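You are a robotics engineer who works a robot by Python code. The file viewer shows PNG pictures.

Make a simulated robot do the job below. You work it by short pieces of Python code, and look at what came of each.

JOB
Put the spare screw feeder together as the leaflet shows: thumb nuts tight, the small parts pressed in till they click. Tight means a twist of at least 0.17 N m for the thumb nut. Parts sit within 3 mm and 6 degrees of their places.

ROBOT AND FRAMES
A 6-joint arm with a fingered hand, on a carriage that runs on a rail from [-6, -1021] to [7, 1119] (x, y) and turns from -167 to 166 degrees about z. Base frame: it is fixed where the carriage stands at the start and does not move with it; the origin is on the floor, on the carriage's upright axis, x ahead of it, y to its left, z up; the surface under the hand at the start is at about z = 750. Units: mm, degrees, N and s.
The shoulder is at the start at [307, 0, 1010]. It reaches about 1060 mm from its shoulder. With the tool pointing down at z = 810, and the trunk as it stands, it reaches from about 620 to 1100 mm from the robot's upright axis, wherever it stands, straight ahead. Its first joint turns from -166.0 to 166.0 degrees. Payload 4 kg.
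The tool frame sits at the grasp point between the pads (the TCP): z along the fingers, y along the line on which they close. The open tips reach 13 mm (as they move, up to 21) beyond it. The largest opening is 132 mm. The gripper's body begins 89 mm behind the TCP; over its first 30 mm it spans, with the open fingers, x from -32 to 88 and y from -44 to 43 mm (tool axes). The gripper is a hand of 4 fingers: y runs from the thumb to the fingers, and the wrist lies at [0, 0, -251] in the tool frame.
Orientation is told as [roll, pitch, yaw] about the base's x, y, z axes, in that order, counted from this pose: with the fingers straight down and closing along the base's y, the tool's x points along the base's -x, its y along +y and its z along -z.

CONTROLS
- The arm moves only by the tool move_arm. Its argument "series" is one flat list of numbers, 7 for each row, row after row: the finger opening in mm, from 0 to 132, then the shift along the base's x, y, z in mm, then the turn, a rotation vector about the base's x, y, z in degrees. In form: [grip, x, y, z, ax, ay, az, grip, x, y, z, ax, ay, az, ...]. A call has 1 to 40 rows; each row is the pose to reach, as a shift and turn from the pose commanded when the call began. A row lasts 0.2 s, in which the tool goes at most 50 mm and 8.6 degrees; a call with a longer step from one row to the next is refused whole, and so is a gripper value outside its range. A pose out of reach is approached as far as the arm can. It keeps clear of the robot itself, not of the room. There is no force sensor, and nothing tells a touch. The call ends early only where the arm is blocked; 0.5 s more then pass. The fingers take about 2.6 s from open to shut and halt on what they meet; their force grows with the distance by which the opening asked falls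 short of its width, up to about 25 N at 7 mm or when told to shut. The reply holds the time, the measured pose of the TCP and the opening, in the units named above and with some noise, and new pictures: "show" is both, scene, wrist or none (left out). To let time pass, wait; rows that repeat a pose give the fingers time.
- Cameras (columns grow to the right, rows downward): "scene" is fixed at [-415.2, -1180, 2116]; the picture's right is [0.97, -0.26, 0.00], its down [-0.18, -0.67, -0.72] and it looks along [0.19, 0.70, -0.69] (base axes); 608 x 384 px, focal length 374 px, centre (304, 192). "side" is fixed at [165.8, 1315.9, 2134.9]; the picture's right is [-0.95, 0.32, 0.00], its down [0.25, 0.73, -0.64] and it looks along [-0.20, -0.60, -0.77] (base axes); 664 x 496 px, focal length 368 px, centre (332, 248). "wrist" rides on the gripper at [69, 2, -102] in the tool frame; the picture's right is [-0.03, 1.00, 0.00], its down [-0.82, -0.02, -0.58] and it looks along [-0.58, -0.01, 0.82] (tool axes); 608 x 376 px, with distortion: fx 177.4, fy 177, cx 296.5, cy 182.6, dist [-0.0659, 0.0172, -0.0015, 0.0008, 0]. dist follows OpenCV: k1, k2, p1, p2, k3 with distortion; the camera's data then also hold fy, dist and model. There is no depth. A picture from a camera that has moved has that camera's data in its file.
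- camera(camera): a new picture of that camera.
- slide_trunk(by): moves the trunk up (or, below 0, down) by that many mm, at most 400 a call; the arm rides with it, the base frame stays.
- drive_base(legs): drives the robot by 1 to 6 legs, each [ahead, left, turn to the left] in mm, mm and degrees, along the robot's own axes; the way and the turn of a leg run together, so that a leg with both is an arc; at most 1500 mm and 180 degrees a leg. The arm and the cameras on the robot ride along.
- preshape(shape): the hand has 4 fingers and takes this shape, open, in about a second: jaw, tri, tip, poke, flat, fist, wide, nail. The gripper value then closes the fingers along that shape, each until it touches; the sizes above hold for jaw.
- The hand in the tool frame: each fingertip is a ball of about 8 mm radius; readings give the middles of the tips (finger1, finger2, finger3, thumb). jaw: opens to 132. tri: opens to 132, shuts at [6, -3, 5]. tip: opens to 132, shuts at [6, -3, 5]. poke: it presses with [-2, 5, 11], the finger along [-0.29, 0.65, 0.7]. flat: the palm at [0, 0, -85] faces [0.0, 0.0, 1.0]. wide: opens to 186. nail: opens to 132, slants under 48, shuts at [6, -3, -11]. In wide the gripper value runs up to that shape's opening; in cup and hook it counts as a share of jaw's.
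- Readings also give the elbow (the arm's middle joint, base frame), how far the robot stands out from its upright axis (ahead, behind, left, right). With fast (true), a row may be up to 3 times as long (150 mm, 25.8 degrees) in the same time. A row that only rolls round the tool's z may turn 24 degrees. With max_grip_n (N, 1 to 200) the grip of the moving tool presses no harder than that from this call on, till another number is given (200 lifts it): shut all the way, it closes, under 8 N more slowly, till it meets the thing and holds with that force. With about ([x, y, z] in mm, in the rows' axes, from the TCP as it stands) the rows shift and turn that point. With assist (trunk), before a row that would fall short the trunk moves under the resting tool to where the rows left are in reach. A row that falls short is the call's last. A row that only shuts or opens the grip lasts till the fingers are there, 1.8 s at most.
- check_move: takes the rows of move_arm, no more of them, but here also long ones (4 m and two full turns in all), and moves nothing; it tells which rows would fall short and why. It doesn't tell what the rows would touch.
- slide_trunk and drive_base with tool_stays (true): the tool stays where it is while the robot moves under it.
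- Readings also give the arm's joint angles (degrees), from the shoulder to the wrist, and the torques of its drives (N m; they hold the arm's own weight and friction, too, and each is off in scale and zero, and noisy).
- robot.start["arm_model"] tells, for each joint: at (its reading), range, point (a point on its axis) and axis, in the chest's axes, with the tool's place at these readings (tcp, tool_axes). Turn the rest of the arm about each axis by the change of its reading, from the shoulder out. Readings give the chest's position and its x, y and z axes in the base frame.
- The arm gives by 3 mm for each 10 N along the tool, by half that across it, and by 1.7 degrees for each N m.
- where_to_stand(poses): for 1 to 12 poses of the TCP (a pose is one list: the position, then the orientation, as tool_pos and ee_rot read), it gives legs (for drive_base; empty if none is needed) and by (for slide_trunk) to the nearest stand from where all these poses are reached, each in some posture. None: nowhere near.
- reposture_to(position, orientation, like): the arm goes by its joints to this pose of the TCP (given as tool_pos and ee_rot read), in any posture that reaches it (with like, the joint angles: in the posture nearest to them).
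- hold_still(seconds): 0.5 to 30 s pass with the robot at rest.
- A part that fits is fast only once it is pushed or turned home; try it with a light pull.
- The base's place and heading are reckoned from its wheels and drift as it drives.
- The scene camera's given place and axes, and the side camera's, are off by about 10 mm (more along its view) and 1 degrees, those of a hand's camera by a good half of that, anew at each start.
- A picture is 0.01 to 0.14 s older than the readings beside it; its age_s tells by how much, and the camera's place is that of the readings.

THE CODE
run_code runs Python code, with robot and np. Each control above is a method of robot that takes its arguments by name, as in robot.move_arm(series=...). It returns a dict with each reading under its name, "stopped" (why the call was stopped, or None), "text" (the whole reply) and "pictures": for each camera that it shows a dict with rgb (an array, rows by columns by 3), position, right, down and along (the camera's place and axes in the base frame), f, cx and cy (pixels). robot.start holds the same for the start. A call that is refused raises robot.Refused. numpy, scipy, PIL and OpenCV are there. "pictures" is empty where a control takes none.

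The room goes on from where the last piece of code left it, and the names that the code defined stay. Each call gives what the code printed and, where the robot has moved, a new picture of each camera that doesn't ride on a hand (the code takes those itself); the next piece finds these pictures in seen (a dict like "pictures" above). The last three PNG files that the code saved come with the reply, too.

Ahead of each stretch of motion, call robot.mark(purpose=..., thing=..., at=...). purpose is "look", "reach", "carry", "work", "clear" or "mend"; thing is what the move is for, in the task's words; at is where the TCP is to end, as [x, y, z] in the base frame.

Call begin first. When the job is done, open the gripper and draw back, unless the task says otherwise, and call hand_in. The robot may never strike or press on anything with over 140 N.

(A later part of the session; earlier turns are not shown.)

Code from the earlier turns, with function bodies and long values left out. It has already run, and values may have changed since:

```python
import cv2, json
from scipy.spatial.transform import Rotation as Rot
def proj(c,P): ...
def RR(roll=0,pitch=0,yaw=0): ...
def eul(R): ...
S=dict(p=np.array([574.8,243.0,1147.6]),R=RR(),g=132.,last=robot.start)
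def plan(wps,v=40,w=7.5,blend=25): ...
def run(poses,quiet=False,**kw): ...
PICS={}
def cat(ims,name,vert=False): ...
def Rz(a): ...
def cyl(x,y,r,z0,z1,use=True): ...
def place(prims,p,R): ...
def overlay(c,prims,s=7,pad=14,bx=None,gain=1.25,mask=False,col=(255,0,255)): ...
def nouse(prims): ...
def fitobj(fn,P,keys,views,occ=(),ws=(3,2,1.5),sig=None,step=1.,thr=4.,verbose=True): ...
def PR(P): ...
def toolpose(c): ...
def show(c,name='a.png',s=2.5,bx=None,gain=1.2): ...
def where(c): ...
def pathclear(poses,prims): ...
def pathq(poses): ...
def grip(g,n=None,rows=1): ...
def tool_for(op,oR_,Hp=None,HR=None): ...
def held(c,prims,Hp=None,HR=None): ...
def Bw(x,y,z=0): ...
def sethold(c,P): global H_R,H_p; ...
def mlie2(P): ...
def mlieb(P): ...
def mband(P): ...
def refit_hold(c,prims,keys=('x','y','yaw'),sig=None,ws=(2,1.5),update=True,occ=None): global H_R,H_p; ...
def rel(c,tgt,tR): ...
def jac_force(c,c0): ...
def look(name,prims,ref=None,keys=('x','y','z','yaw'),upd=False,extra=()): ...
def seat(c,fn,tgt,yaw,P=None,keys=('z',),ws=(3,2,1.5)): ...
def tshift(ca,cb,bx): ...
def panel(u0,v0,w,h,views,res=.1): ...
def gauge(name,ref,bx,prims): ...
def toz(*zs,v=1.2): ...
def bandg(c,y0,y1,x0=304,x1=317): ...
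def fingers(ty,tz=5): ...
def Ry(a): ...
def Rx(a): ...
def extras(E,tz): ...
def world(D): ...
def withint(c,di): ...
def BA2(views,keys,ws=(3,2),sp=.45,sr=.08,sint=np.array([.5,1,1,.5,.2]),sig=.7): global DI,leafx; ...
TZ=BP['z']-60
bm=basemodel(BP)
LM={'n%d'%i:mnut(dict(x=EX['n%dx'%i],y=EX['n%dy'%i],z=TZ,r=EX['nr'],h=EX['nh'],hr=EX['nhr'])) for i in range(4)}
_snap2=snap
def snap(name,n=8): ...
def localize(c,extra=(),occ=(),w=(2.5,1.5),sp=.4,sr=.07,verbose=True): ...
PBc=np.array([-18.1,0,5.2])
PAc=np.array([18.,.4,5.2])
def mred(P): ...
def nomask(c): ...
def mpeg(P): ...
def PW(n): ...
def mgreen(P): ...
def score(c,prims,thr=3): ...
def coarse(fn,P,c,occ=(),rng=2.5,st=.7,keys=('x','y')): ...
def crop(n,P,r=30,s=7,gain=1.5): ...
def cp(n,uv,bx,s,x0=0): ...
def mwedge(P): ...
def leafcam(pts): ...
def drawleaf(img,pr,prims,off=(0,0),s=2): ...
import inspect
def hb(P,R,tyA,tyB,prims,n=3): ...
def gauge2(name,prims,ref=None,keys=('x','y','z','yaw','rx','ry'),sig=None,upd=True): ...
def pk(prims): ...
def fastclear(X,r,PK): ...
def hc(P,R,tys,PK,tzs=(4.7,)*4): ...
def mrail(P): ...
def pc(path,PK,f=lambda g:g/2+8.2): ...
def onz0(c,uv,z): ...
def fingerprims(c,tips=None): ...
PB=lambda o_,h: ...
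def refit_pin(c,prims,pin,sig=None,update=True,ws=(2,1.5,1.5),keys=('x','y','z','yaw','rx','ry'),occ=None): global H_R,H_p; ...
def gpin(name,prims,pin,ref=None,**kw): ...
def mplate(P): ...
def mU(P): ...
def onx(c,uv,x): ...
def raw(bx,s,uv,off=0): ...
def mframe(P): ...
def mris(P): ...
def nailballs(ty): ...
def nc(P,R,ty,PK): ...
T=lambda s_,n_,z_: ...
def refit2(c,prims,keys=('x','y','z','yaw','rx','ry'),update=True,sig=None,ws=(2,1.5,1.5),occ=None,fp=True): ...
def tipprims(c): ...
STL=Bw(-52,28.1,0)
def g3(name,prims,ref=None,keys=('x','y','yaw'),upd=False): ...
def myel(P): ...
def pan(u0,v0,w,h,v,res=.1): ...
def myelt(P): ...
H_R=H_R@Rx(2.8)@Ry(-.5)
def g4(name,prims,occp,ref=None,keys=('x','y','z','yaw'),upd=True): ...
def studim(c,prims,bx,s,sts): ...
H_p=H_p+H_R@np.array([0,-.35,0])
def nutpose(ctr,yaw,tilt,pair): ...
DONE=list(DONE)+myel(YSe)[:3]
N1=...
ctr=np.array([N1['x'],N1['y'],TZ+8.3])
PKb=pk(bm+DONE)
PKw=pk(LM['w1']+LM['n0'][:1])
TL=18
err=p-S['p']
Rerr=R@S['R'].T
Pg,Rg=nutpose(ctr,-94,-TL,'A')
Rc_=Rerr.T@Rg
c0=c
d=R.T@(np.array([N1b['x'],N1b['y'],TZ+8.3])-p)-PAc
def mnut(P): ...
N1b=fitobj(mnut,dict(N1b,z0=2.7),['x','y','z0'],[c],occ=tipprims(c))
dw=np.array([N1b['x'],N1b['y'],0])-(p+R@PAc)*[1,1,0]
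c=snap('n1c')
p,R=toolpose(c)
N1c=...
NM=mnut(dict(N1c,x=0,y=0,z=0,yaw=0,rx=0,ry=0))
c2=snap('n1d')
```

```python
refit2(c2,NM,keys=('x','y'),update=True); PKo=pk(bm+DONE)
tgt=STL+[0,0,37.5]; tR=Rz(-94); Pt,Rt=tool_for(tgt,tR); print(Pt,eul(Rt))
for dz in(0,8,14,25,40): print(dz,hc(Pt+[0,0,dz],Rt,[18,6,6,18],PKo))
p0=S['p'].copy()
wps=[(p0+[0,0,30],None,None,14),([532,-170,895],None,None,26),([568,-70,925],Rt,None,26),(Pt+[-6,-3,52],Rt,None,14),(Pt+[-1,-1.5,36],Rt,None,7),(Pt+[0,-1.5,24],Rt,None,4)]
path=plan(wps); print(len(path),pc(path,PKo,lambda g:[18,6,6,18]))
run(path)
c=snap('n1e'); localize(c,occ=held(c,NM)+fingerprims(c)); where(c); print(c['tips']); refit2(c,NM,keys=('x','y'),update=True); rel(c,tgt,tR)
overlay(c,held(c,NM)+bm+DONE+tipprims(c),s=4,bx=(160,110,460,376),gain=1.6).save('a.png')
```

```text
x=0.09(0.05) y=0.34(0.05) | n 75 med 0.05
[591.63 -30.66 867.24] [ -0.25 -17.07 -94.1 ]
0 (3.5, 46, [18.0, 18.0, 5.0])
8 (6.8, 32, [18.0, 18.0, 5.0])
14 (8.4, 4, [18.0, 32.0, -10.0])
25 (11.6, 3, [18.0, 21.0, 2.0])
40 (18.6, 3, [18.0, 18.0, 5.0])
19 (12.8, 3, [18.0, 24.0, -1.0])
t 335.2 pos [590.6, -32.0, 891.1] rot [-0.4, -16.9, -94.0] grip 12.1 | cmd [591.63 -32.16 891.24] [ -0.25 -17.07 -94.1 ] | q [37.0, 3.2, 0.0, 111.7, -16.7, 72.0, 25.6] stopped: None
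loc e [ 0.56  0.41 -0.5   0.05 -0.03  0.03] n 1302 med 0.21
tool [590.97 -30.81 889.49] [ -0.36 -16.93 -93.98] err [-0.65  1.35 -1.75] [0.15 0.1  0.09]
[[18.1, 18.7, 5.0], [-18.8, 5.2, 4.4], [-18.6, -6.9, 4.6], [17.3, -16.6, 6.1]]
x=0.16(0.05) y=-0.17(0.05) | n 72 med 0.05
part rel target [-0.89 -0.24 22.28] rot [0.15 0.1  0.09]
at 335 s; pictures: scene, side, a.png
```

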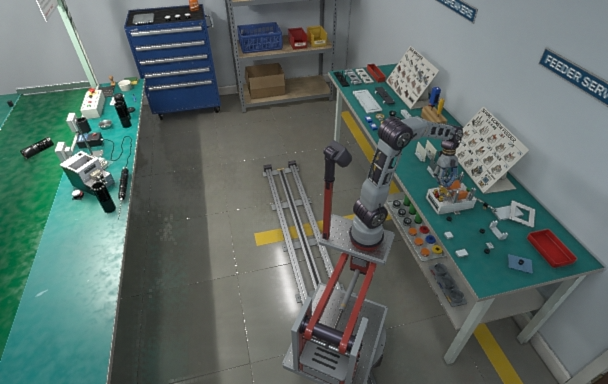

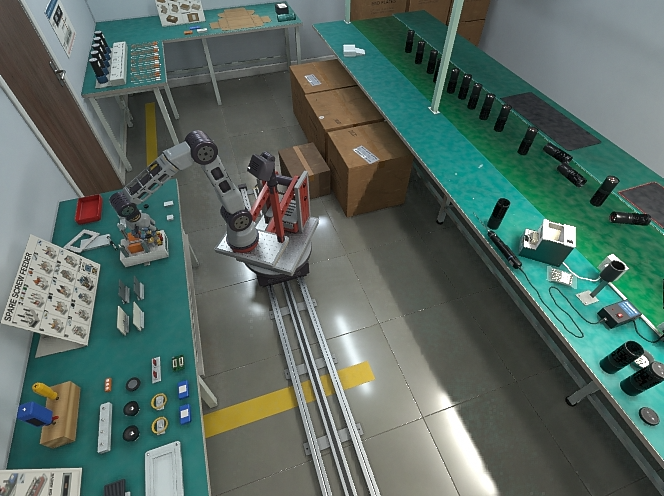

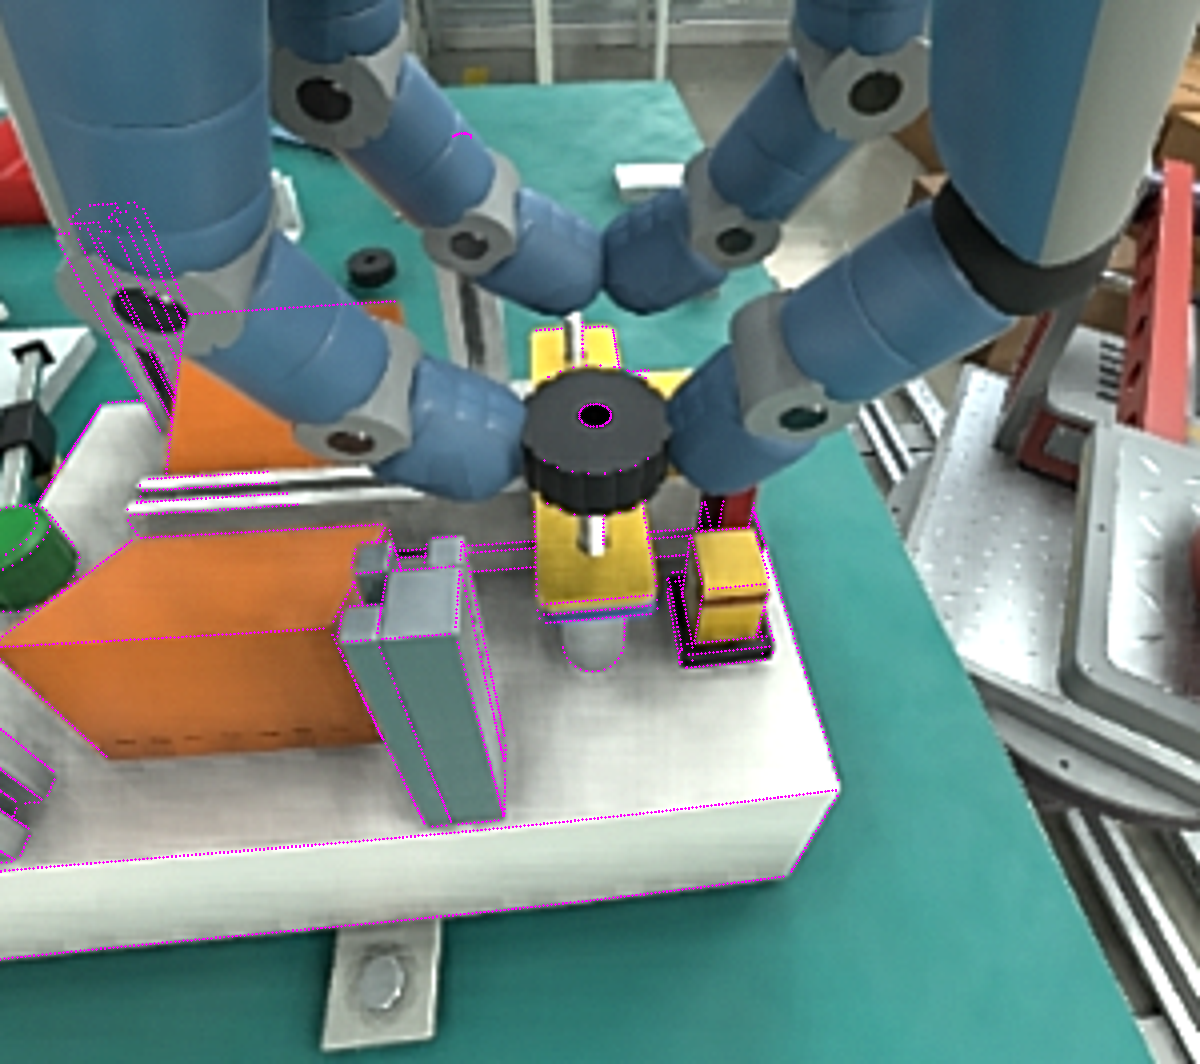

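```python
H_p=H_p+H_R@np.array([.37,0,-.4]); d,a=rel(c,tgt,tR)
P0=S['p']-[d[0]*.8,d[1]*.8,0]; zh=S['p'][2]-d[2]-1.3
toz(19,16.3,v=2)
def g5(name,ref=None,keys=('x','y'),upd=False,sig=None):
    c=snap(name); localize(c,occ=held(c,NM)+fingerprims(c),verbose=False); P=refit2(c,NM,keys=keys,update=upd,sig=sig)
    p,R=toolpose(c); d=p+R@H_p-tgt; a=np.degrees(Rot.from_matrix(R@H_R@tR.T).as_rotvec())
    print(name,'cmd',round(S['p'][2]-zh,2),'rel',d,'rot',a,'F',jac_force(c,ref) if ref is not None else '',c['tips'],c['tq']); return c,d,a
c5,d,a=g5('n1f',PICS['n1e'])
```

```text
part rel target [-0.92 -0.61 21.88] rot [0.15 0.1  0.09]
x=-0.05(0.05) y=0.06(0.06) | n 74 med 0.09
n1f cmd 16.3 rel [-0.18  0.23 14.65] rot [0.08 0.09 0.13] F [-0.27 -0.08 -0.06] [[18.1, 18.7, 5.0], [-18.8, 5.2, 4.4], [-18.6, -6.9, 4.6], [17.3, -16.6, 6.1]] [0.5, -11.14, 0.34, -8.53, -0.27, 0.19, -0.11]
at 337 s; pictures: scene, side
```

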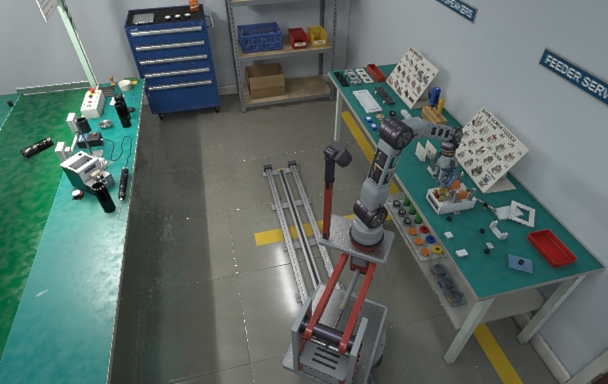

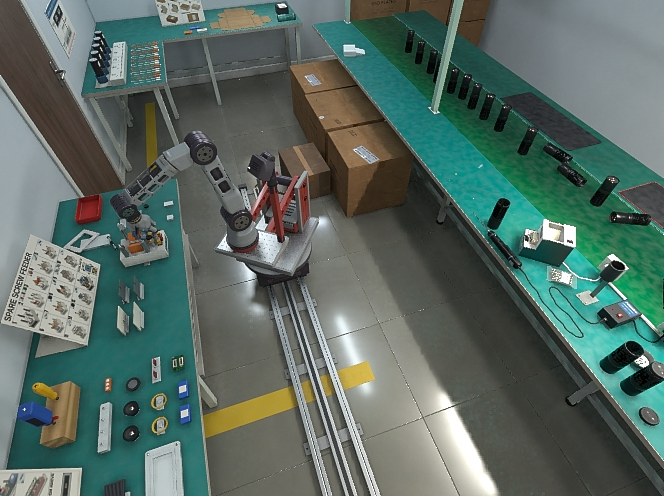

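```python
robot.mark(purpose='work',thing='thumb nut',at=[P0[0],P0[1],zh+1])
toz(11.5,v=1.2); c,d,a=g5('n1g',c5)
cat([overlay(c5,held(c5,NM),s=8,bx=(260,180,360,260),gain=2.2),overlay(c,held(c,NM),s=8,bx=(260,180,360,260),gain=2.2)],'a.png')
```

```text
x=0.16(0.08) y=0.71(0.07) | n 65 med 0.17
n1g cmd 11.5 rel [ 0.29  0.83 10.75] rot [0.17 0.04 0.13] F [0.06 0.97 4.26] [[18.0, 19.5, 4.2], [-18.1, 3.4, 4.2], [-18.5, -6.3, 4.2], [18.4, -16.1, 3.6]] [0.77, -9.41, 0.51, -7.03, -0.23, 0.16, -0.09]
at 338 s; pictures: scene, side, a.png
```

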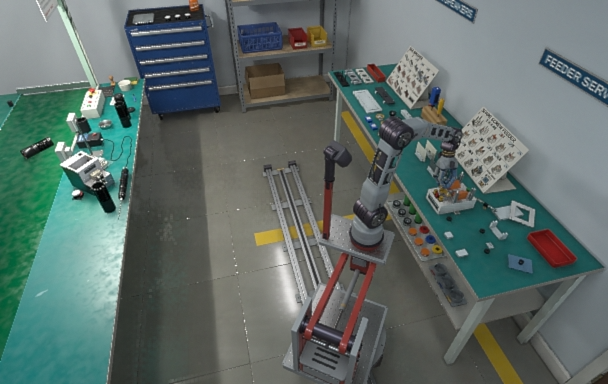

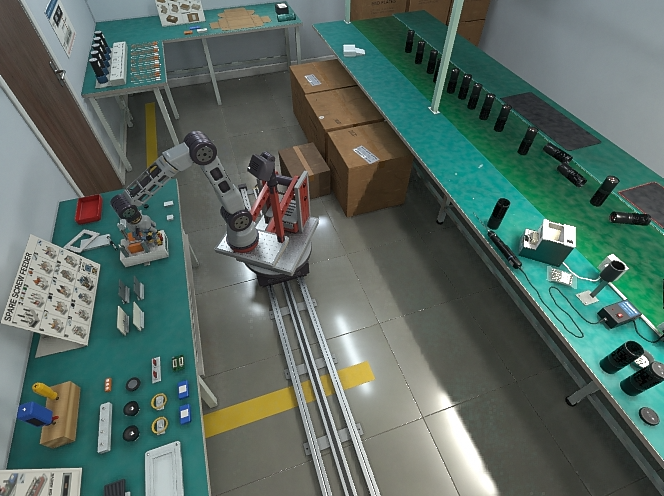

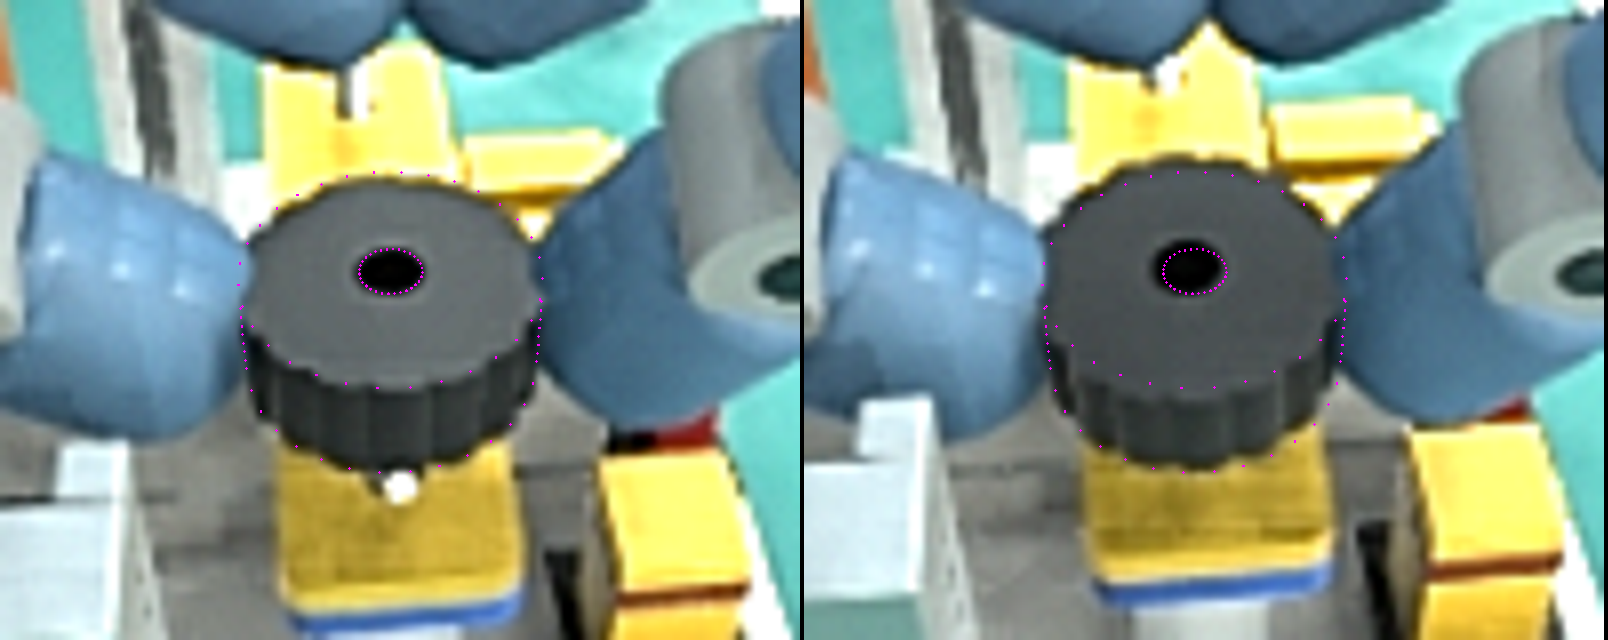

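```python
def nutfit(c,P0_,keys=('x','y','z','rx','ry'),sig=None,ws=(3,2,1.5,1.2)):
    """nut pose about its top centre"""
    def fn(P):
        o,R_=PR(P); return place(NM,o-R_@[0,0,12.7],R_)
    P=fitobj(fn,P0_,list(keys),[c],occ=bm+tipprims(c),ws=ws,sig=sig or dict(x=2,y=2,z=.8,rx=10,ry=10),step=.5); o,R_=PR(P); return P,fn(P),o-R_@[0,0,12.7],R_
ims=[]
for c_ in(c5,c):
    p,R=toolpose(c_); o=p+R@H_p+[0,0,12.7]; P,pr_,bt,R_=nutfit(c_,dict(x=o[0],y=o[1],z=o[2],rx=-5 if c_ is c else 0,ry=0,yaw=0)); print('bottom',bt-tgt,'top',PR(P)[0]-tgt,'pinch',p+R@PAc-tgt); ims.append(overlay(c_,pr_,s=8,bx=(260,180,360,260),gain=2.2))
cat(ims,'a.png')
```

```text
x=594.17(0.06) y=-15.29(0.41) z=875.23(0.43) rx=0.90(0.61) ry=0.70(1.11) | n 76 med 0.07
bottom [-0.21  0.97 15.16] top [-0.05  0.77 27.86] pinch [-1.05  1.75 24.66]
x=595.33(0.06) y=-13.56(0.42) z=873.03(0.44) rx=-7.47(0.71) ry=1.89(1.46) | n 77 med 0.08
bottom [ 0.7   0.85 13.07] top [ 1.11  2.5  25.65] pinch [-0.59  2.33 20.76]
at 338 s; pictures: a.png
```

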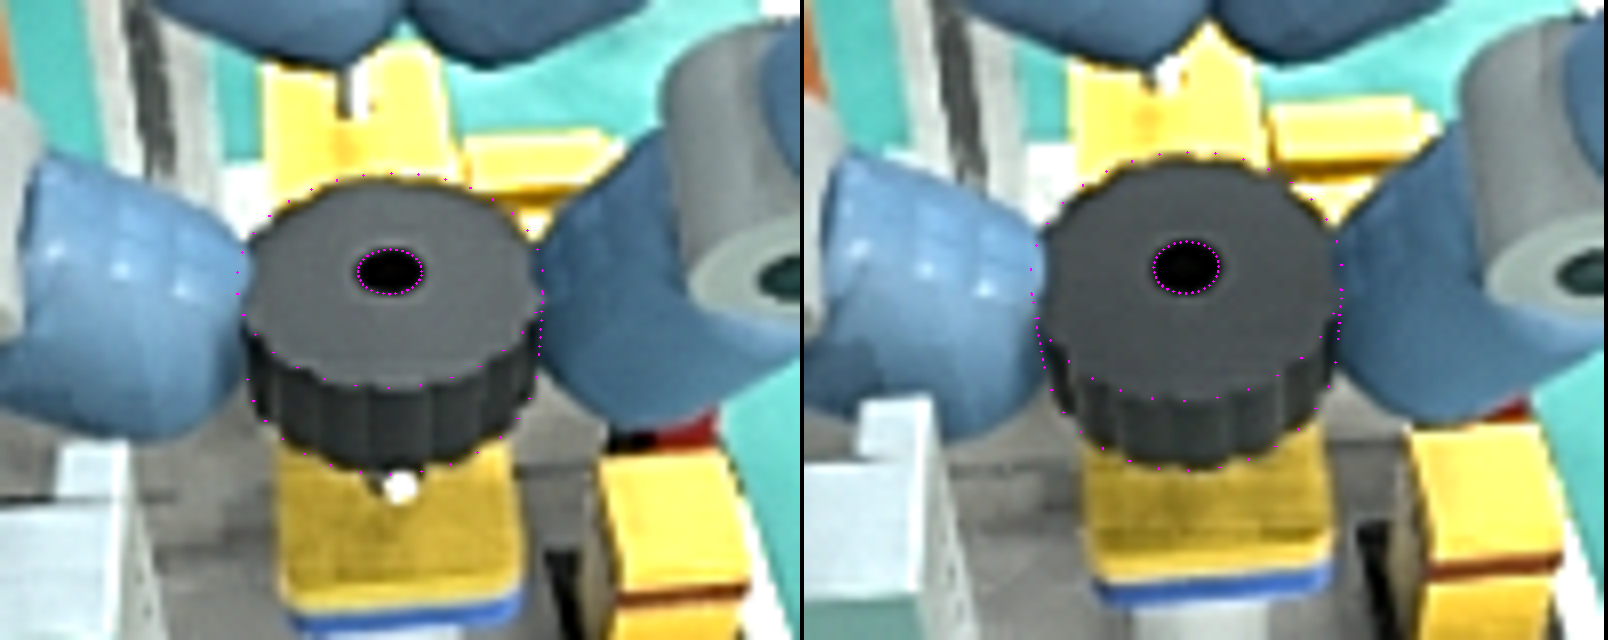

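```python
P0=P0+[-.6,-1.7,0]; toz(12.3,v=1)
def g6(name,ref,rx0=0,ry0=0,z0=25,bx=(260,180,360,260)):
    c=snap(name); p,R=toolpose(c); localize(c,occ=[cyl(tgt[0],tgt[1],13.5,tgt[2],tgt[2]+z0+1)]+fingerprims(c),verbose=False); p,R=toolpose(c)
    P,pr_,bt,R_=nutfit(c,dict(x=tgt[0]-13*np.radians(-ry0),y=tgt[1]-13*np.radians(rx0),z=tgt[2]+z0,rx=rx0,ry=ry0,yaw=0))
    t=np.array(c['tips']); pin=(t[0]+t[3])/2 if PAIR=='A' else (t[1]+t[2])/2; pin[0]=18 if PAIR=='A' else -18
    print(name,'cmd',round(S['p'][2]-zh,2),'bottom',bt-tgt,'top',PR(P)[0]-tgt,'pinch',p+R@pin-tgt,'F',jac_force(c,ref),'tq',c['tq'],c['tips']); return c,P,overlay(c,pr_,s=8,bx=bx,gain=2.2)
PAIR='A'
c,P,im=g6('n1h',c5,rx0=-3); im.save('a.png')
```

```text
x=594.42(0.06) y=-16.42(0.44) z=873.14(0.46) rx=-1.61(0.65) ry=1.22(1.40) | n 76 med 0.04
n1h cmd 12.3 bottom [-0.07 -0.72 13.08] top [ 0.2  -0.36 25.77] pinch [-0.58  0.08 21.79] F [-0.13  0.76  1.26] tq [0.83, -10.62, 0.42, -8.12, -0.36, 0.19, -0.06] [[18.0, 18.9, 5.2], [-18.1, 3.4, 4.2], [-18.5, -6.3, 4.2], [18.7, -16.9, 4.2]]
at 339 s; pictures: scene, side, a.png
```

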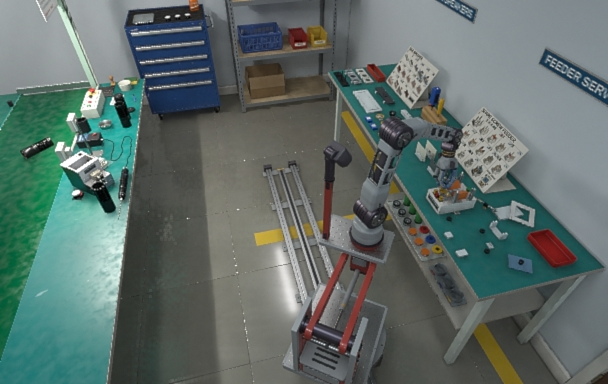

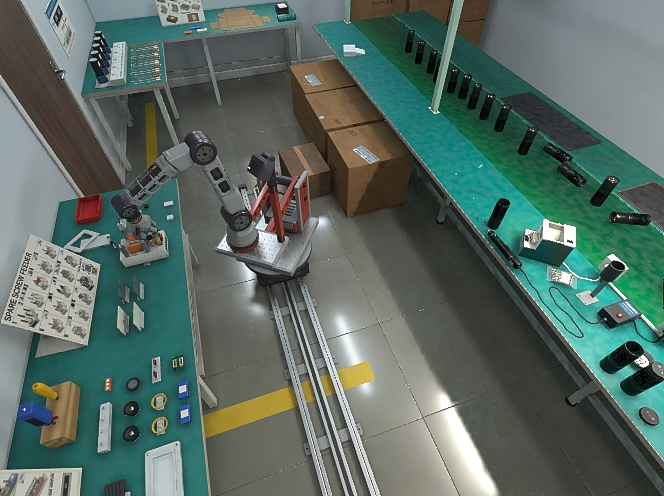

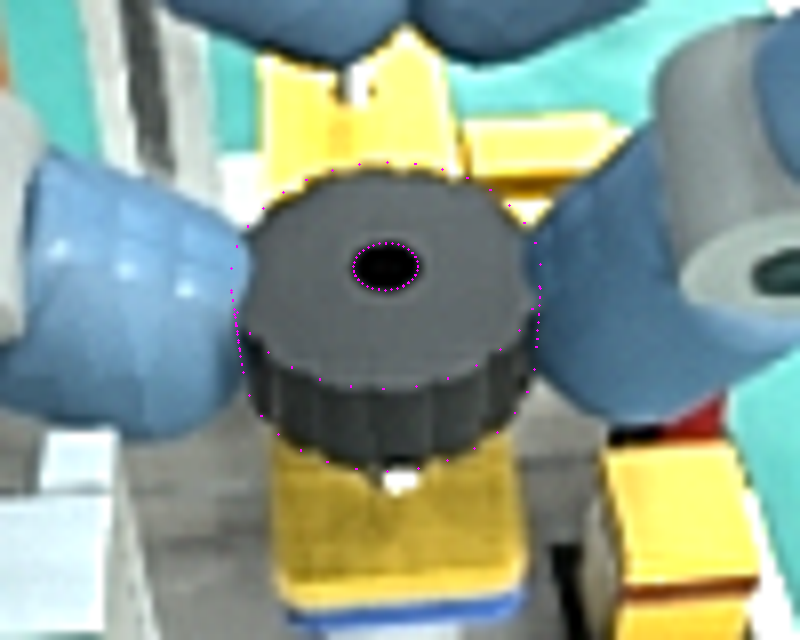

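```python
P0=P0+[.1,.2,0]; toz(10.3,v=1)
c,P,im=g6('n1i',c5,rx0=-1); im.save('a.png')
```

```text
x=594.42(0.06) y=-16.83(0.45) z=869.68(0.46) rx=-1.87(0.65) ry=1.16(1.15) | n 79 med 0.05
n1i cmd 10.3 bottom [-0.06 -1.18  9.62] top [ 0.2  -0.77 22.31] pinch [-0.65  0.01 19.11] F [0.32 0.21 0.34] tq [0.5, -11.08, 0.43, -8.2, -0.28, 0.26, -0.11] [[18.0, 18.9, 5.2], [-18.1, 3.4, 4.2], [-18.3, -7.5, 3.4], [18.7, -16.9, 4.2]]
at 340 s; pictures: scene, side, a.png
```

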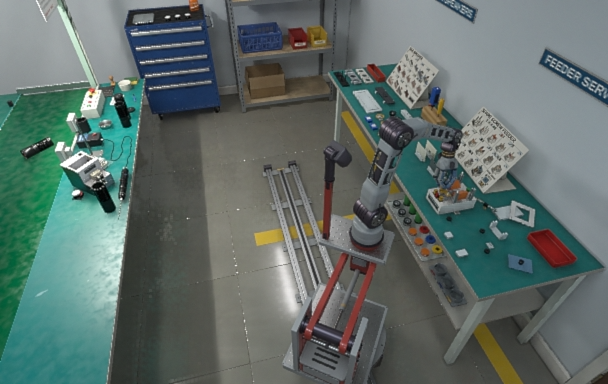

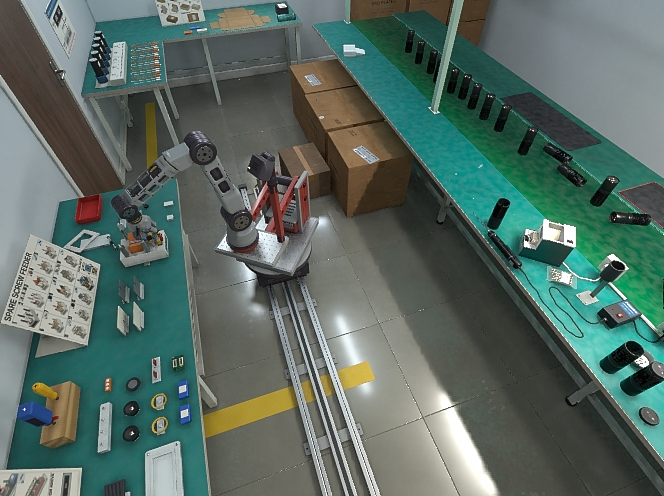

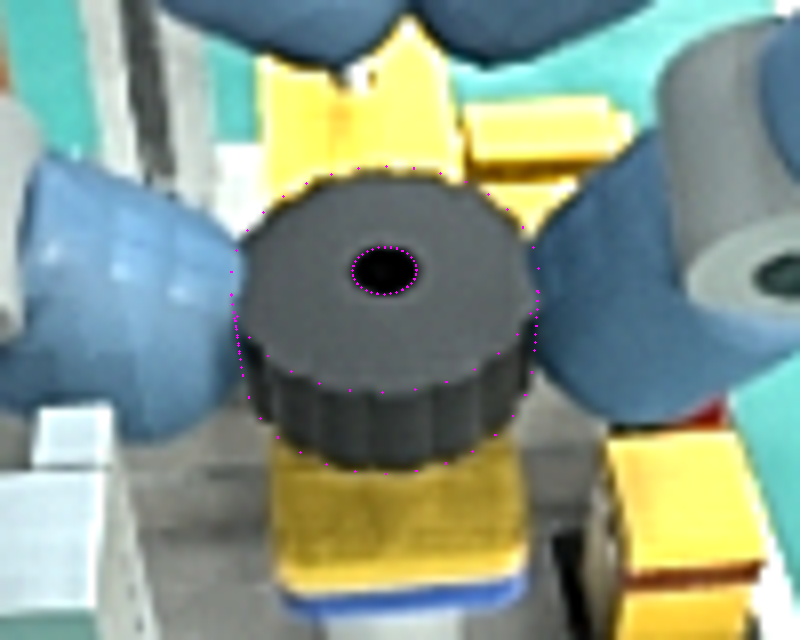

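```python
toz(5,v=1.4)
c,P,im=g6('n1j',c5,rx0=-1,z0=17.5); im.save('a.png')
```

```text
x=594.53(0.06) y=-16.78(0.39) z=865.20(0.41) rx=-1.96(0.63) ry=1.71(1.19) | n 79 med 0.05
n1j cmd 5.0 bottom [-0.07 -1.16  5.14] top [ 0.31 -0.72 17.82] pinch [-0.53  0.1  14.68] F [0.39 0.15 0.2 ] tq [0.6, -11.32, 0.32, -8.07, -0.25, 0.24, -0.09] [[18.0, 18.9, 5.2], [-18.1, 3.4, 4.2], [-18.3, -7.5, 3.4], [18.7, -16.9, 4.2]]
at 341 s; pictures: scene, side, a.png
```

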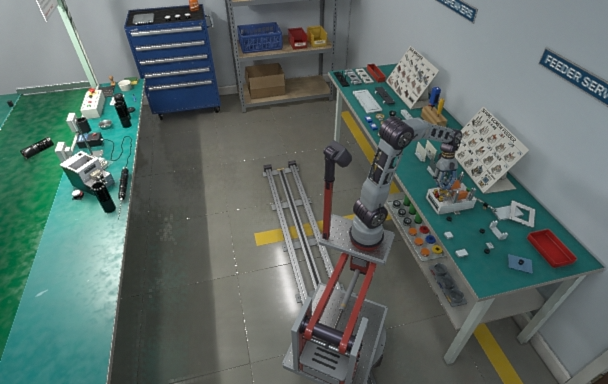

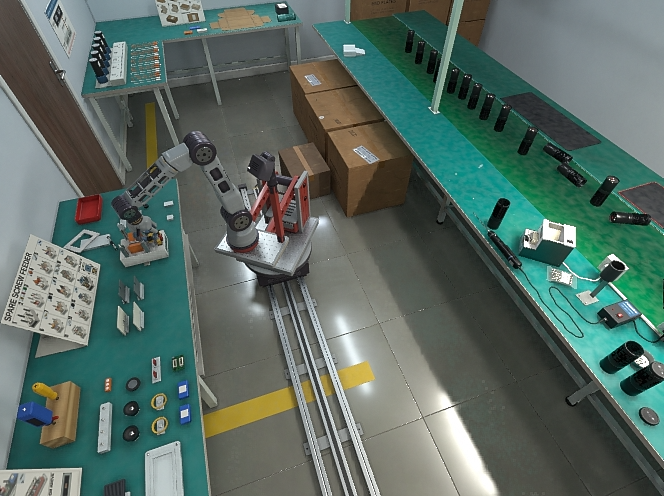

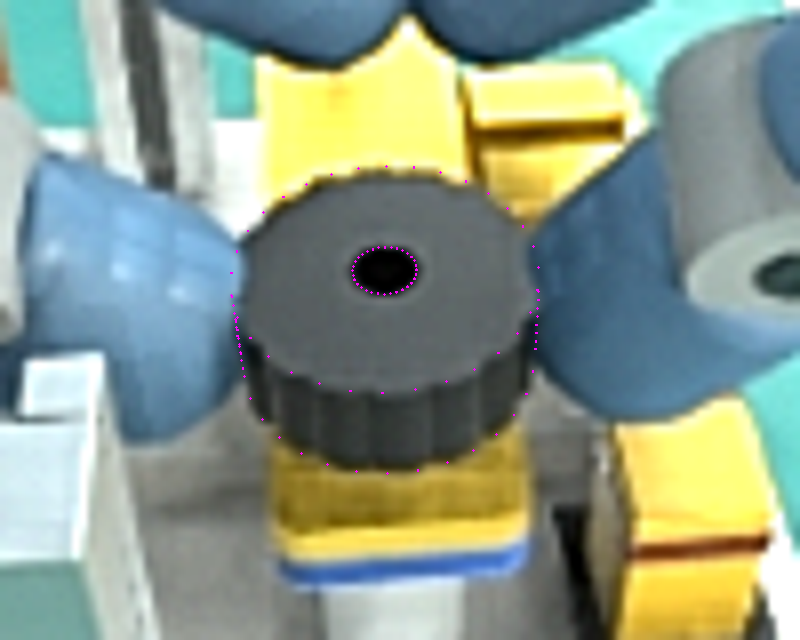

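```python
toz(.6,v=1.2)
c,P,im=g6('n1k',c5,rx0=-1,z0=14.5); im.save('a.png')
P,pr_,bt,R_=nutfit(c,dict(P,x=tgt[0],y=tgt[1],rx=0,ry=0),keys=('z',),sig=dict(z=3)); print('on axis: bottom',bt-tgt)
```

```text
x=594.77(0.22) y=-8.29(0.58) z=868.34(0.69) rx=-17.55(1.41) ry=0.26(2.56) | n 36 med 0.19
n1k cmd 0.6 bottom [0.5  3.95 8.86] top [ 0.56  7.77 20.97] pinch [-0.6  -0.03 12.44] F [-1.   -0.03  3.82] tq [0.51, -9.82, 0.43, -7.4, -0.13, -0.22, -0.1] [[17.5, 18.1, 4.3], [-18.1, 3.4, 4.2], [-18.2, -6.3, 4.1], [18.7, -16.9, 4.2]]
z=870.00(0.10) | n 22 med 0.1
on axis: bottom [0.   0.   9.93]
at 343 s; pictures: scene, side, a.png
```

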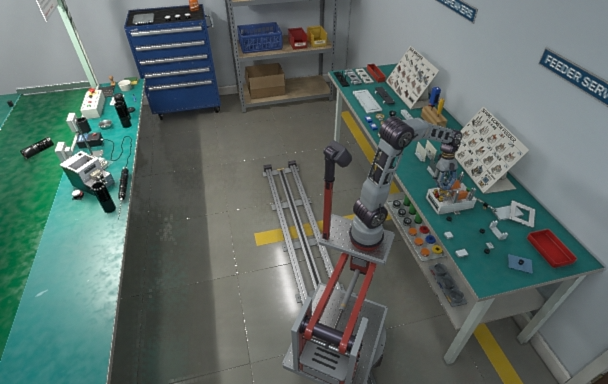

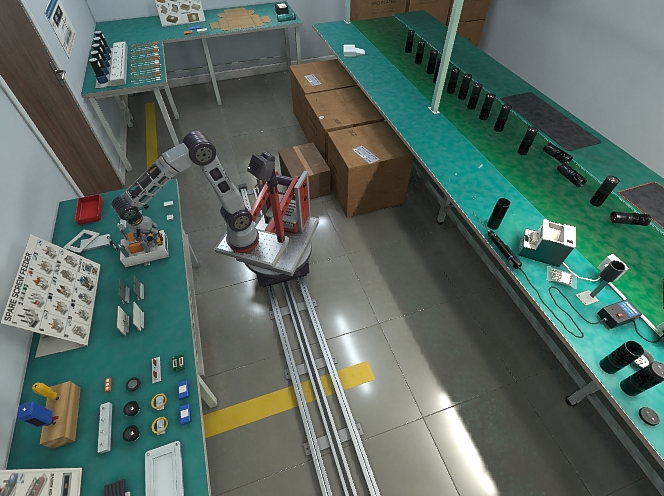

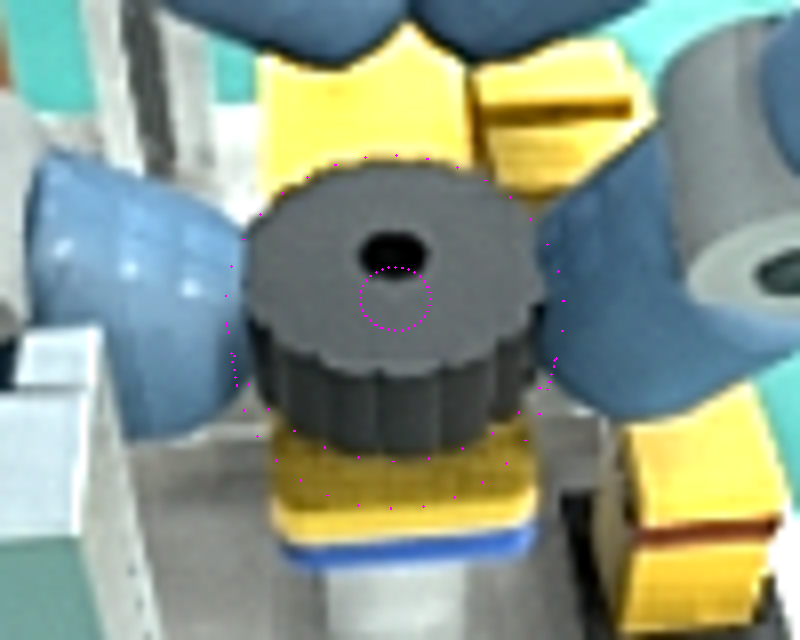

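```python
def nutz(c,base,zs=np.arange(-2,16,.25),show_=False):
    """height of the nut's underside over its seat, with the nut upright on the stud's axis"""
    c=PICS[c] if isinstance(c,str) else c; occ=nouse(bm[:31]+tipprims(c))
    g=cv2.GaussianBlur(cv2.cvtColor(c['rgb'],cv2.COLOR_RGB2GRAY).astype(np.float32),(0,0),.7); t=np.linspace(0,2*np.pi,24,endpoint=False)
    from scipy.ndimage import map_coordinates as mc
    def ring(z,r,dx=0,dy=0): uv=proj(c,base+np.c_[dx+r*np.cos(t),dy+r*np.sin(t),np.full(24,z+12.7)]); return mc(g,[uv[:,1],uv[:,0]],order=1)
    sc=[np.median(ring(z,4.5))-ring(z,2.0).mean()-2*ring(z,4.5).std() for z in zs]; z=zs[int(np.argmax(sc))]
    P,pr_,bt,R_=nutfit(c,dict(x=base[0],y=base[1],z=base[2]+z+12.7,rx=0,ry=0,yaw=0),keys=('x','y','z'),sig=dict(x=.15,y=.15,z=3),ws=(1.5,1.2))
    return bt-base,pr_
for n in('n1i','n1j','n1k'):
    b_,pr_=nutz(n,tgt); print(n,b_)
overlay(c,pr_,s=8,bx=(260,180,360,260),gain=2.2).save('a.png')
```

```text
x=594.48(0.05) y=-16.08(0.15) z=870.47(0.16) | n 76 med 0.08
n1i [ 0.26 -0.02 10.4 ]
x=594.59(0.05) y=-16.07(0.14) z=865.96(0.16) | n 76 med 0.08
n1j [ 0.37 -0.01  5.89]
x=594.27(0.05) y=-16.11(0.17) z=865.15(0.18) | n 72 med 0.05
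n1k [ 0.05 -0.05  5.07]
at 343 s; pictures: a.png
```

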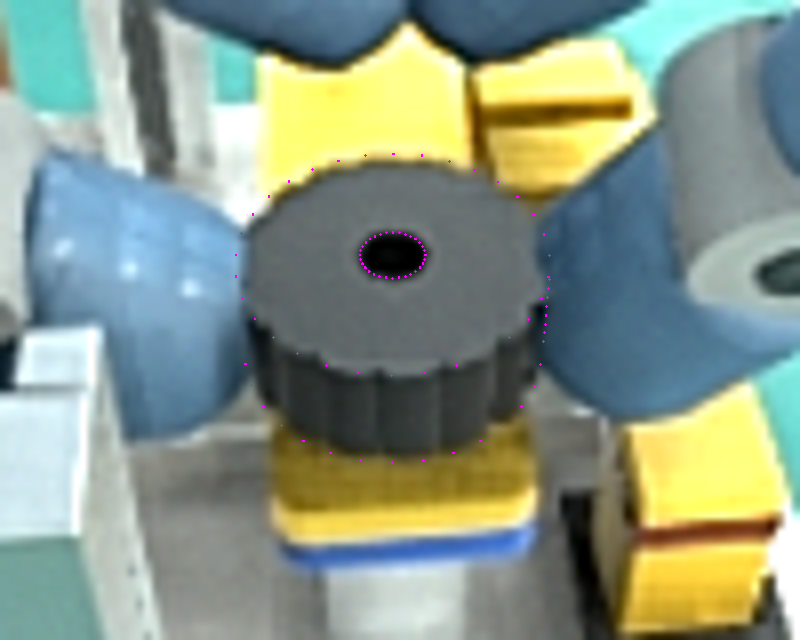

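```python
PKn=pk([q for i,q in enumerate(bm) if i not in(31,32)]+DONE[:45-35]+DONE[-2:])
for h in(50,47.5): print(h,[(yw,hc(*nutpose(STL+[0,0,h],yw,-17.3,'A'),[18.5,6,6,18.5],PKn)[0],hc(*nutpose(STL+[0,0,h],yw,-17.3,'A'),24,PKn)[0]) for yw in(-85,-90,-94,-110,-120,-135,-170,-175,-180,-185)])
def turn(ang,axis,dz=0,g=None,step=8.4,g0=None):
    """rows that swing the commanded pose about an upright axis"""
    n=int(np.ceil(abs(ang)/step)); out=[]; g=S['g'] if g is None else g
    for k in range(1,n+1):
        Z=Rz(ang*k/n); out.append((axis+Z@(S['p']-axis)+[0,0,dz*k/n],Z@S['R'],g))
    return out
p,R=toolpose(c); ax=S['p']+S['R']@(R.T@(tgt+[0,0,12.5]-p)); print(R.T@(tgt+[0,0,12.5]-p),ax-tgt)
run([(S['p']+[0,0,1.2],S['R'],0)],quiet=True)
r=run(turn(-83,ax,dz=-.3)); c=snap('n1l'); localize(c,occ=[cyl(tgt[0],tgt[1],13.5,tgt[2],tgt[2]+19)]+fingerprims(c),verbose=False); p,R=toolpose(c)
b_,pr_=nutz(c,tgt); print(b_,'pinch',p+R@PAc-tgt,c['tq'],c['tips'])
overlay(c,pr_,s=5,bx=(220,140,400,300),gain=2.).save('a.png')
```

```text
50 [(-85, 0.4, 1.9), (-90, 3.6, 5.2), (-94, 6.1, 7.8), (-110, 8.8, 10.1), (-120, 8.8, 8.5), (-135, 8.8, 9.4), (-170, 8.0, 8.9), (-175, 6.6, 7.0), (-180, 4.2, 5.2), (-185, 0.9, 2.8)]
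47.5 [(-85, -0.0, 1.2), (-90, 3.1, 4.6), (-94, 5.5, 6.3), (-110, 6.3, 7.8), (-120, 6.3, 7.1), (-135, 6.3, 6.9), (-170, 7.2, 6.5), (-175, 5.7, 6.2), (-180, 3.8, 4.2), (-185, 0.5, 2.1)]
[18.05  1.19  4.17] [-0.04 -1.2  12.  ]
t 346.0 pos [576.4, -16.1, 869.9] rot [-0.5, -17.0, -177.3] grip 13.0 | cmd [578.1  -16.9  869.56] [  -0.25  -17.07 -177.1 ] | q [45.5, 9.4, 0.0, 107.3, 1.7, 80.2, 93.6] stopped: None
x=594.17(0.17) y=-16.05(0.05) z=864.82(0.18) | n 73 med 0.06
[-0.05  0.02  4.75] pinch [-0.66  1.13 11.37] [0.94, -11.94, 0.41, -7.16, -0.16, 0.38, -0.08] [[18.0, 18.9, 4.3], [-18.1, 3.4, 4.2], [-18.2, -6.3, 4.1], [18.7, -16.9, 4.2]]
at 346 s; pictures: scene, side, a.png
```

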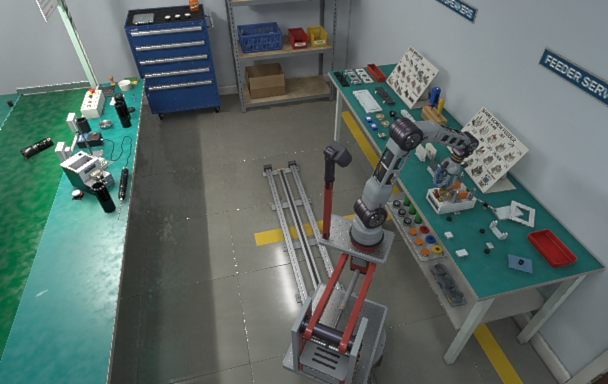

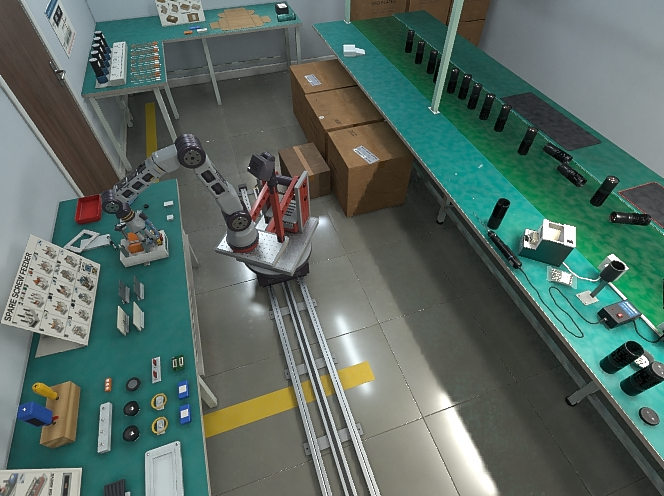

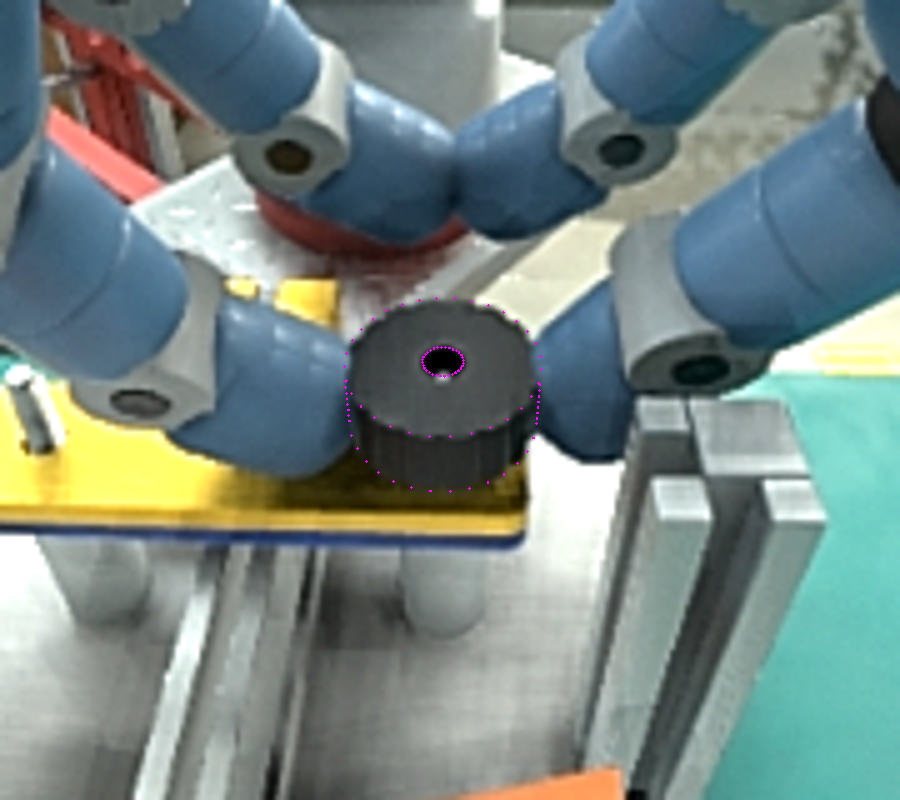

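```python
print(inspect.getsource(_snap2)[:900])
def stroke(ax,back,fwd,gopen=33,gshut=15,dz=0,n=None):
    rows=[(S['p'],S['R'],gopen)]; sp,sR=S['p'],S['R']
    b=turn(back,ax,dz,gopen); rows+=b; S['p'],S['R']=b[-1][0],b[-1][1]; rows+=[(S['p'],S['R'],gshut)]; rows+=turn(-fwd,ax,0,gshut); S['p'],S['R']=sp,sR
    return run(rows,quiet=True,**({} if n is None else dict(max_grip_n=n)))
def nlook(name,base):
    c=snap(name); localize(c,occ=[cyl(base[0],base[1],13.5,base[2],base[2]+19)]+fingerprims(c),verbose=False); p,R=toolpose(c); b_,pr_=nutz(c,base)
    print(name,'t',S['last']['t'],'nut',b_,'pinch',p+R@(PAc if PAIR=='A' else PBc)-base,'yaw',round(eul(R)[2],1),'tq',c['tq'][4:],[t[1] for t in c['tips']]); return c,b_,pr_
ax=ax+[.3,-.2,0]; run([(S['p']+[.3,-.2,0],S['R'],0)],quiet=True) if False else None
ax=S['p']+S['R']@np.array([18,.6,5.2]); ims=[]
stroke(ax,87,88,dz=.4); c,b_,pr_=nlook('n1m',tgt); ims.append(overlay(c,pr_,s=7,bx=(265,180,355,255),gain=2.2))
stroke(ax,88,88); c,b_,pr_=nlook('n1n',tgt); ims.append(overlay(c,pr_,s=7,bx=(265,180,355,255),gain=2.2)); cat(ims,'a.png')
```

```text
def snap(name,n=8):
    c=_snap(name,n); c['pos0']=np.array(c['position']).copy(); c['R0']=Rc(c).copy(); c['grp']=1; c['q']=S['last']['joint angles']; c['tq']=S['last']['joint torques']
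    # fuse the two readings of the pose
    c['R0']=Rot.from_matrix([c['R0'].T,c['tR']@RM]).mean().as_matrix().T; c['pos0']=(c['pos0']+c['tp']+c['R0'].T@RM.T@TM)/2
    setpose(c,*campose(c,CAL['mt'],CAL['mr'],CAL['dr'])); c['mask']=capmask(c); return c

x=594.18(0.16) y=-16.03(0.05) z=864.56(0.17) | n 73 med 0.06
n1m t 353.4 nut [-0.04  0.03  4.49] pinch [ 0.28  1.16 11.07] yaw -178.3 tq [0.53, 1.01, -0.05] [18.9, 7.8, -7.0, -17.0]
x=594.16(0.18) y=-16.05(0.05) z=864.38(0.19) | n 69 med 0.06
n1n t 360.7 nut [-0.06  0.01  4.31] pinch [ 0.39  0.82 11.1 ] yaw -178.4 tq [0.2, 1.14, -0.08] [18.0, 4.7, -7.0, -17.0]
at 361 s; pictures: scene, side, a.png
```

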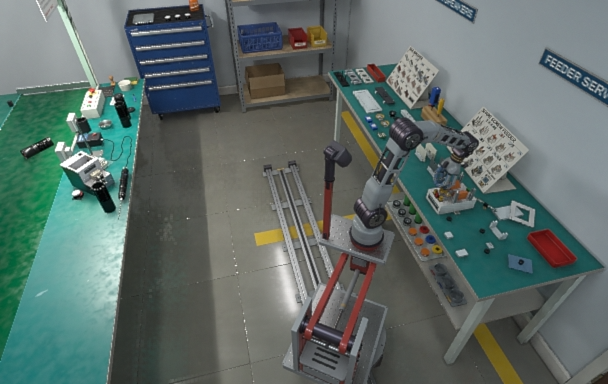

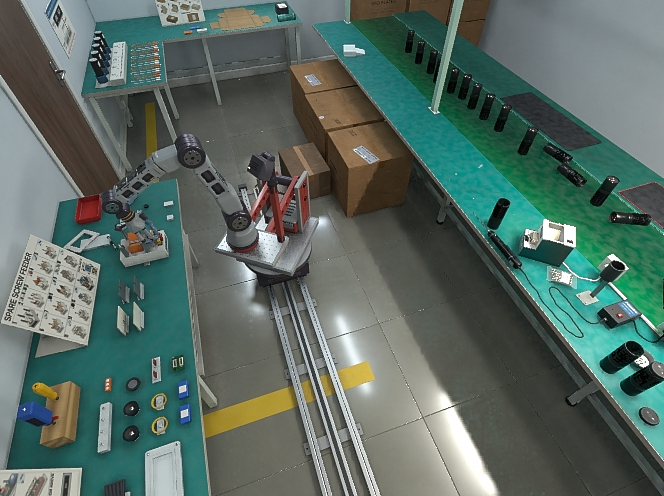

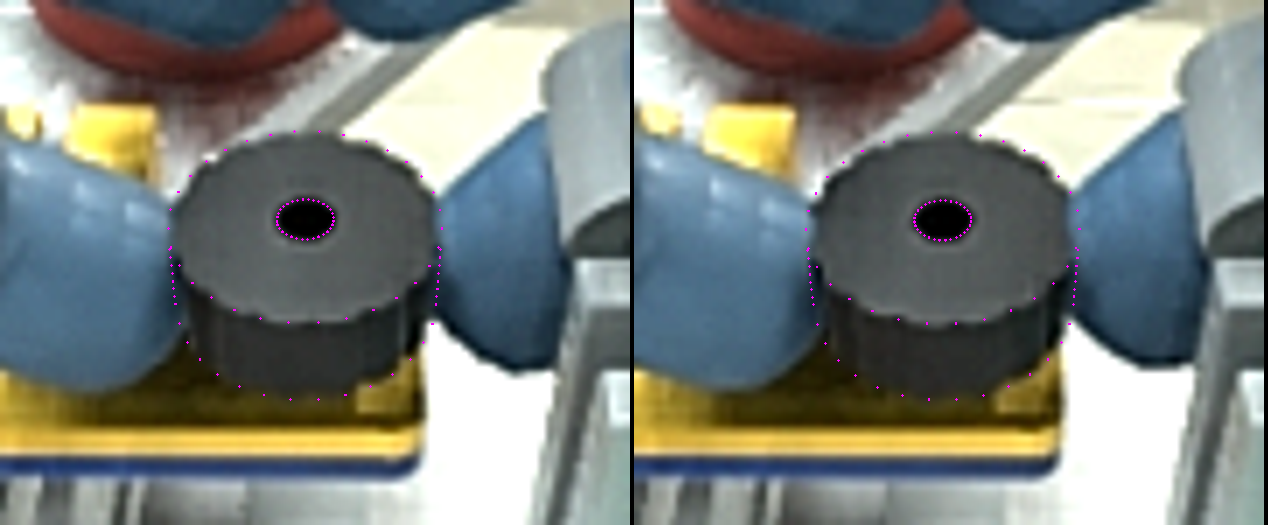

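```python
def orbit(ctr,R,pin,ty,a1,a2,D=18.3,step=5.,cross=7.):
    """one round: each tip in turn rolls clockwise along the rim; a1 toward tool +x, a2 toward tool -x"""
    ey=R@[0,1,0]; ey[2]=0; ey/=np.linalg.norm(ey); th=np.degrees(np.arctan2(ey[1],ey[0])); u=lambda t:np.array([np.cos(np.radians(t)),np.sin(np.radians(t)),0]); pts=[]
    sgn=1 if (R@[1,0,0])@u(th+90)>0 else -1; A,B=(a1,a2) if sgn>0 else (a2,a1); n=int(np.ceil(np.radians(a1+a2)*D/step))
    arcs=[[ctr+D*u(t)-ty*ey for t in np.linspace(th+A,th-B,n+1)],[ctr+D*u(t)+ty*ey for t in np.linspace(th+180+B,th+180-A,n+1)]]
    for k in(0,1):
        pts+=arcs[k]; a_,b_=arcs[k][-1],arcs[1-k][0]; m=int(np.ceil(np.linalg.norm(b_-a_)/cross)); pts+=[a_+(b_-a_)*j/m for j in range(1,m)]
    return [q-R@pin for q in pts]
Ro=RR(0,-17.3,-135)
for h in(13,11.5):
  for a1,a2 in((45,30),(55,35),(55,45),(65,45)):
    pts=orbit(tgt+[0,0,h],Ro,PAc,23,a1,a2); print(h,a1,a2,len(pts),min(hc(q,Ro,23,PKn) for q in pts),min(hc(q,Ro,[70,23,23,70],pk([cyl(tgt[0],tgt[1],12.5,tgt[2],tgt[2]+17)])) for q in pts))
```

```text
13 45 30 16 (5.5, 32, [-18.0, 23.0, 5.0]) (6.2, 0, [-18.0, 23.0, 5.0])
13 55 35 19 (5.3, 32, [-18.0, 23.0, 5.0]) (3.7, 0, [-18.0, 23.0, 5.0])
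13 55 45 21 (5.1, 43, [18.0, 23.0, 5.0]) (3.7, 0, [-18.0, 23.0, 5.0])
13 65 45 24 (5.1, 43, [18.0, 23.0, 5.0]) (1.7, 0, [-18.0, 23.0, 5.0])
11.5 45 30 16 (4.3, 32, [-18.0, 23.0, 5.0]) (5.5, 0, [-18.0, 23.0, 5.0])
11.5 55 35 19 (4.1, 32, [-18.0, 23.0, 5.0]) (2.9, 0, [-18.0, 23.0, 5.0])
11.5 55 45 21 (4.0, 32, [-18.0, 23.0, 5.0]) (2.9, 0, [-18.0, 23.0, 5.0])
11.5 65 45 24 (4.0, 32, [-18.0, 23.0, 5.0]) (0.7, 0, [-18.0, 23.0, 5.0])
at 361 s; pictures: none, as the robot has not moved
```

```python
rows=[(S['p'],S['R'],30)]+turn(43,ax,1.4,30); run(rows,quiet=True)
c,b0,pr_=nlook('n1o',tgt); p,R=toolpose(c); err=p-S['p']; print(err); Ro=S['R']
pts=orbit(tgt+[0,0,12.5]-err,Ro,np.array([18,.2,5.2]),23.2,50,42)
i0=int(np.argmin([np.linalg.norm(q-S['p']) for q in pts])); ring=pts[i0:]+pts[:i0]; print(len(ring),np.linalg.norm(ring[0]-S['p']))
pc0=S['p'].copy()
run([(q,Ro,30) for q in ring*2+[ring[0]]],quiet=True)
c,b_,pr_=nlook('n1p',tgt); overlay(c,pr_,s=5,bx=(220,140,400,300),gain=2.).save('a.png')
```

```text
x=594.19(0.14) y=-16.29(0.12) z=863.84(0.19) | n 105 med 0.07
n1o t 363.3 nut [-0.03 -0.23  3.77] pinch [-0.64  0.45 11.33] yaw -135.0 tq [-0.2, 0.34, -0.06] [23.0, 21.0, -22.6, -22.6]
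[-0.08  0.87 -2.46]
19 4.439499441206097
x=594.23(0.13) y=-16.23(0.13) z=863.94(0.20) | n 99 med 0.06
n1p t 371.5 nut [ 0.01 -0.17  3.87] pinch [-1.57  5.07 13.44] yaw -135.1 tq [-0.12, 0.6, -0.05] [24.3, 21.0, -22.6, -22.6]
at 372 s; pictures: scene, side, a.png
```

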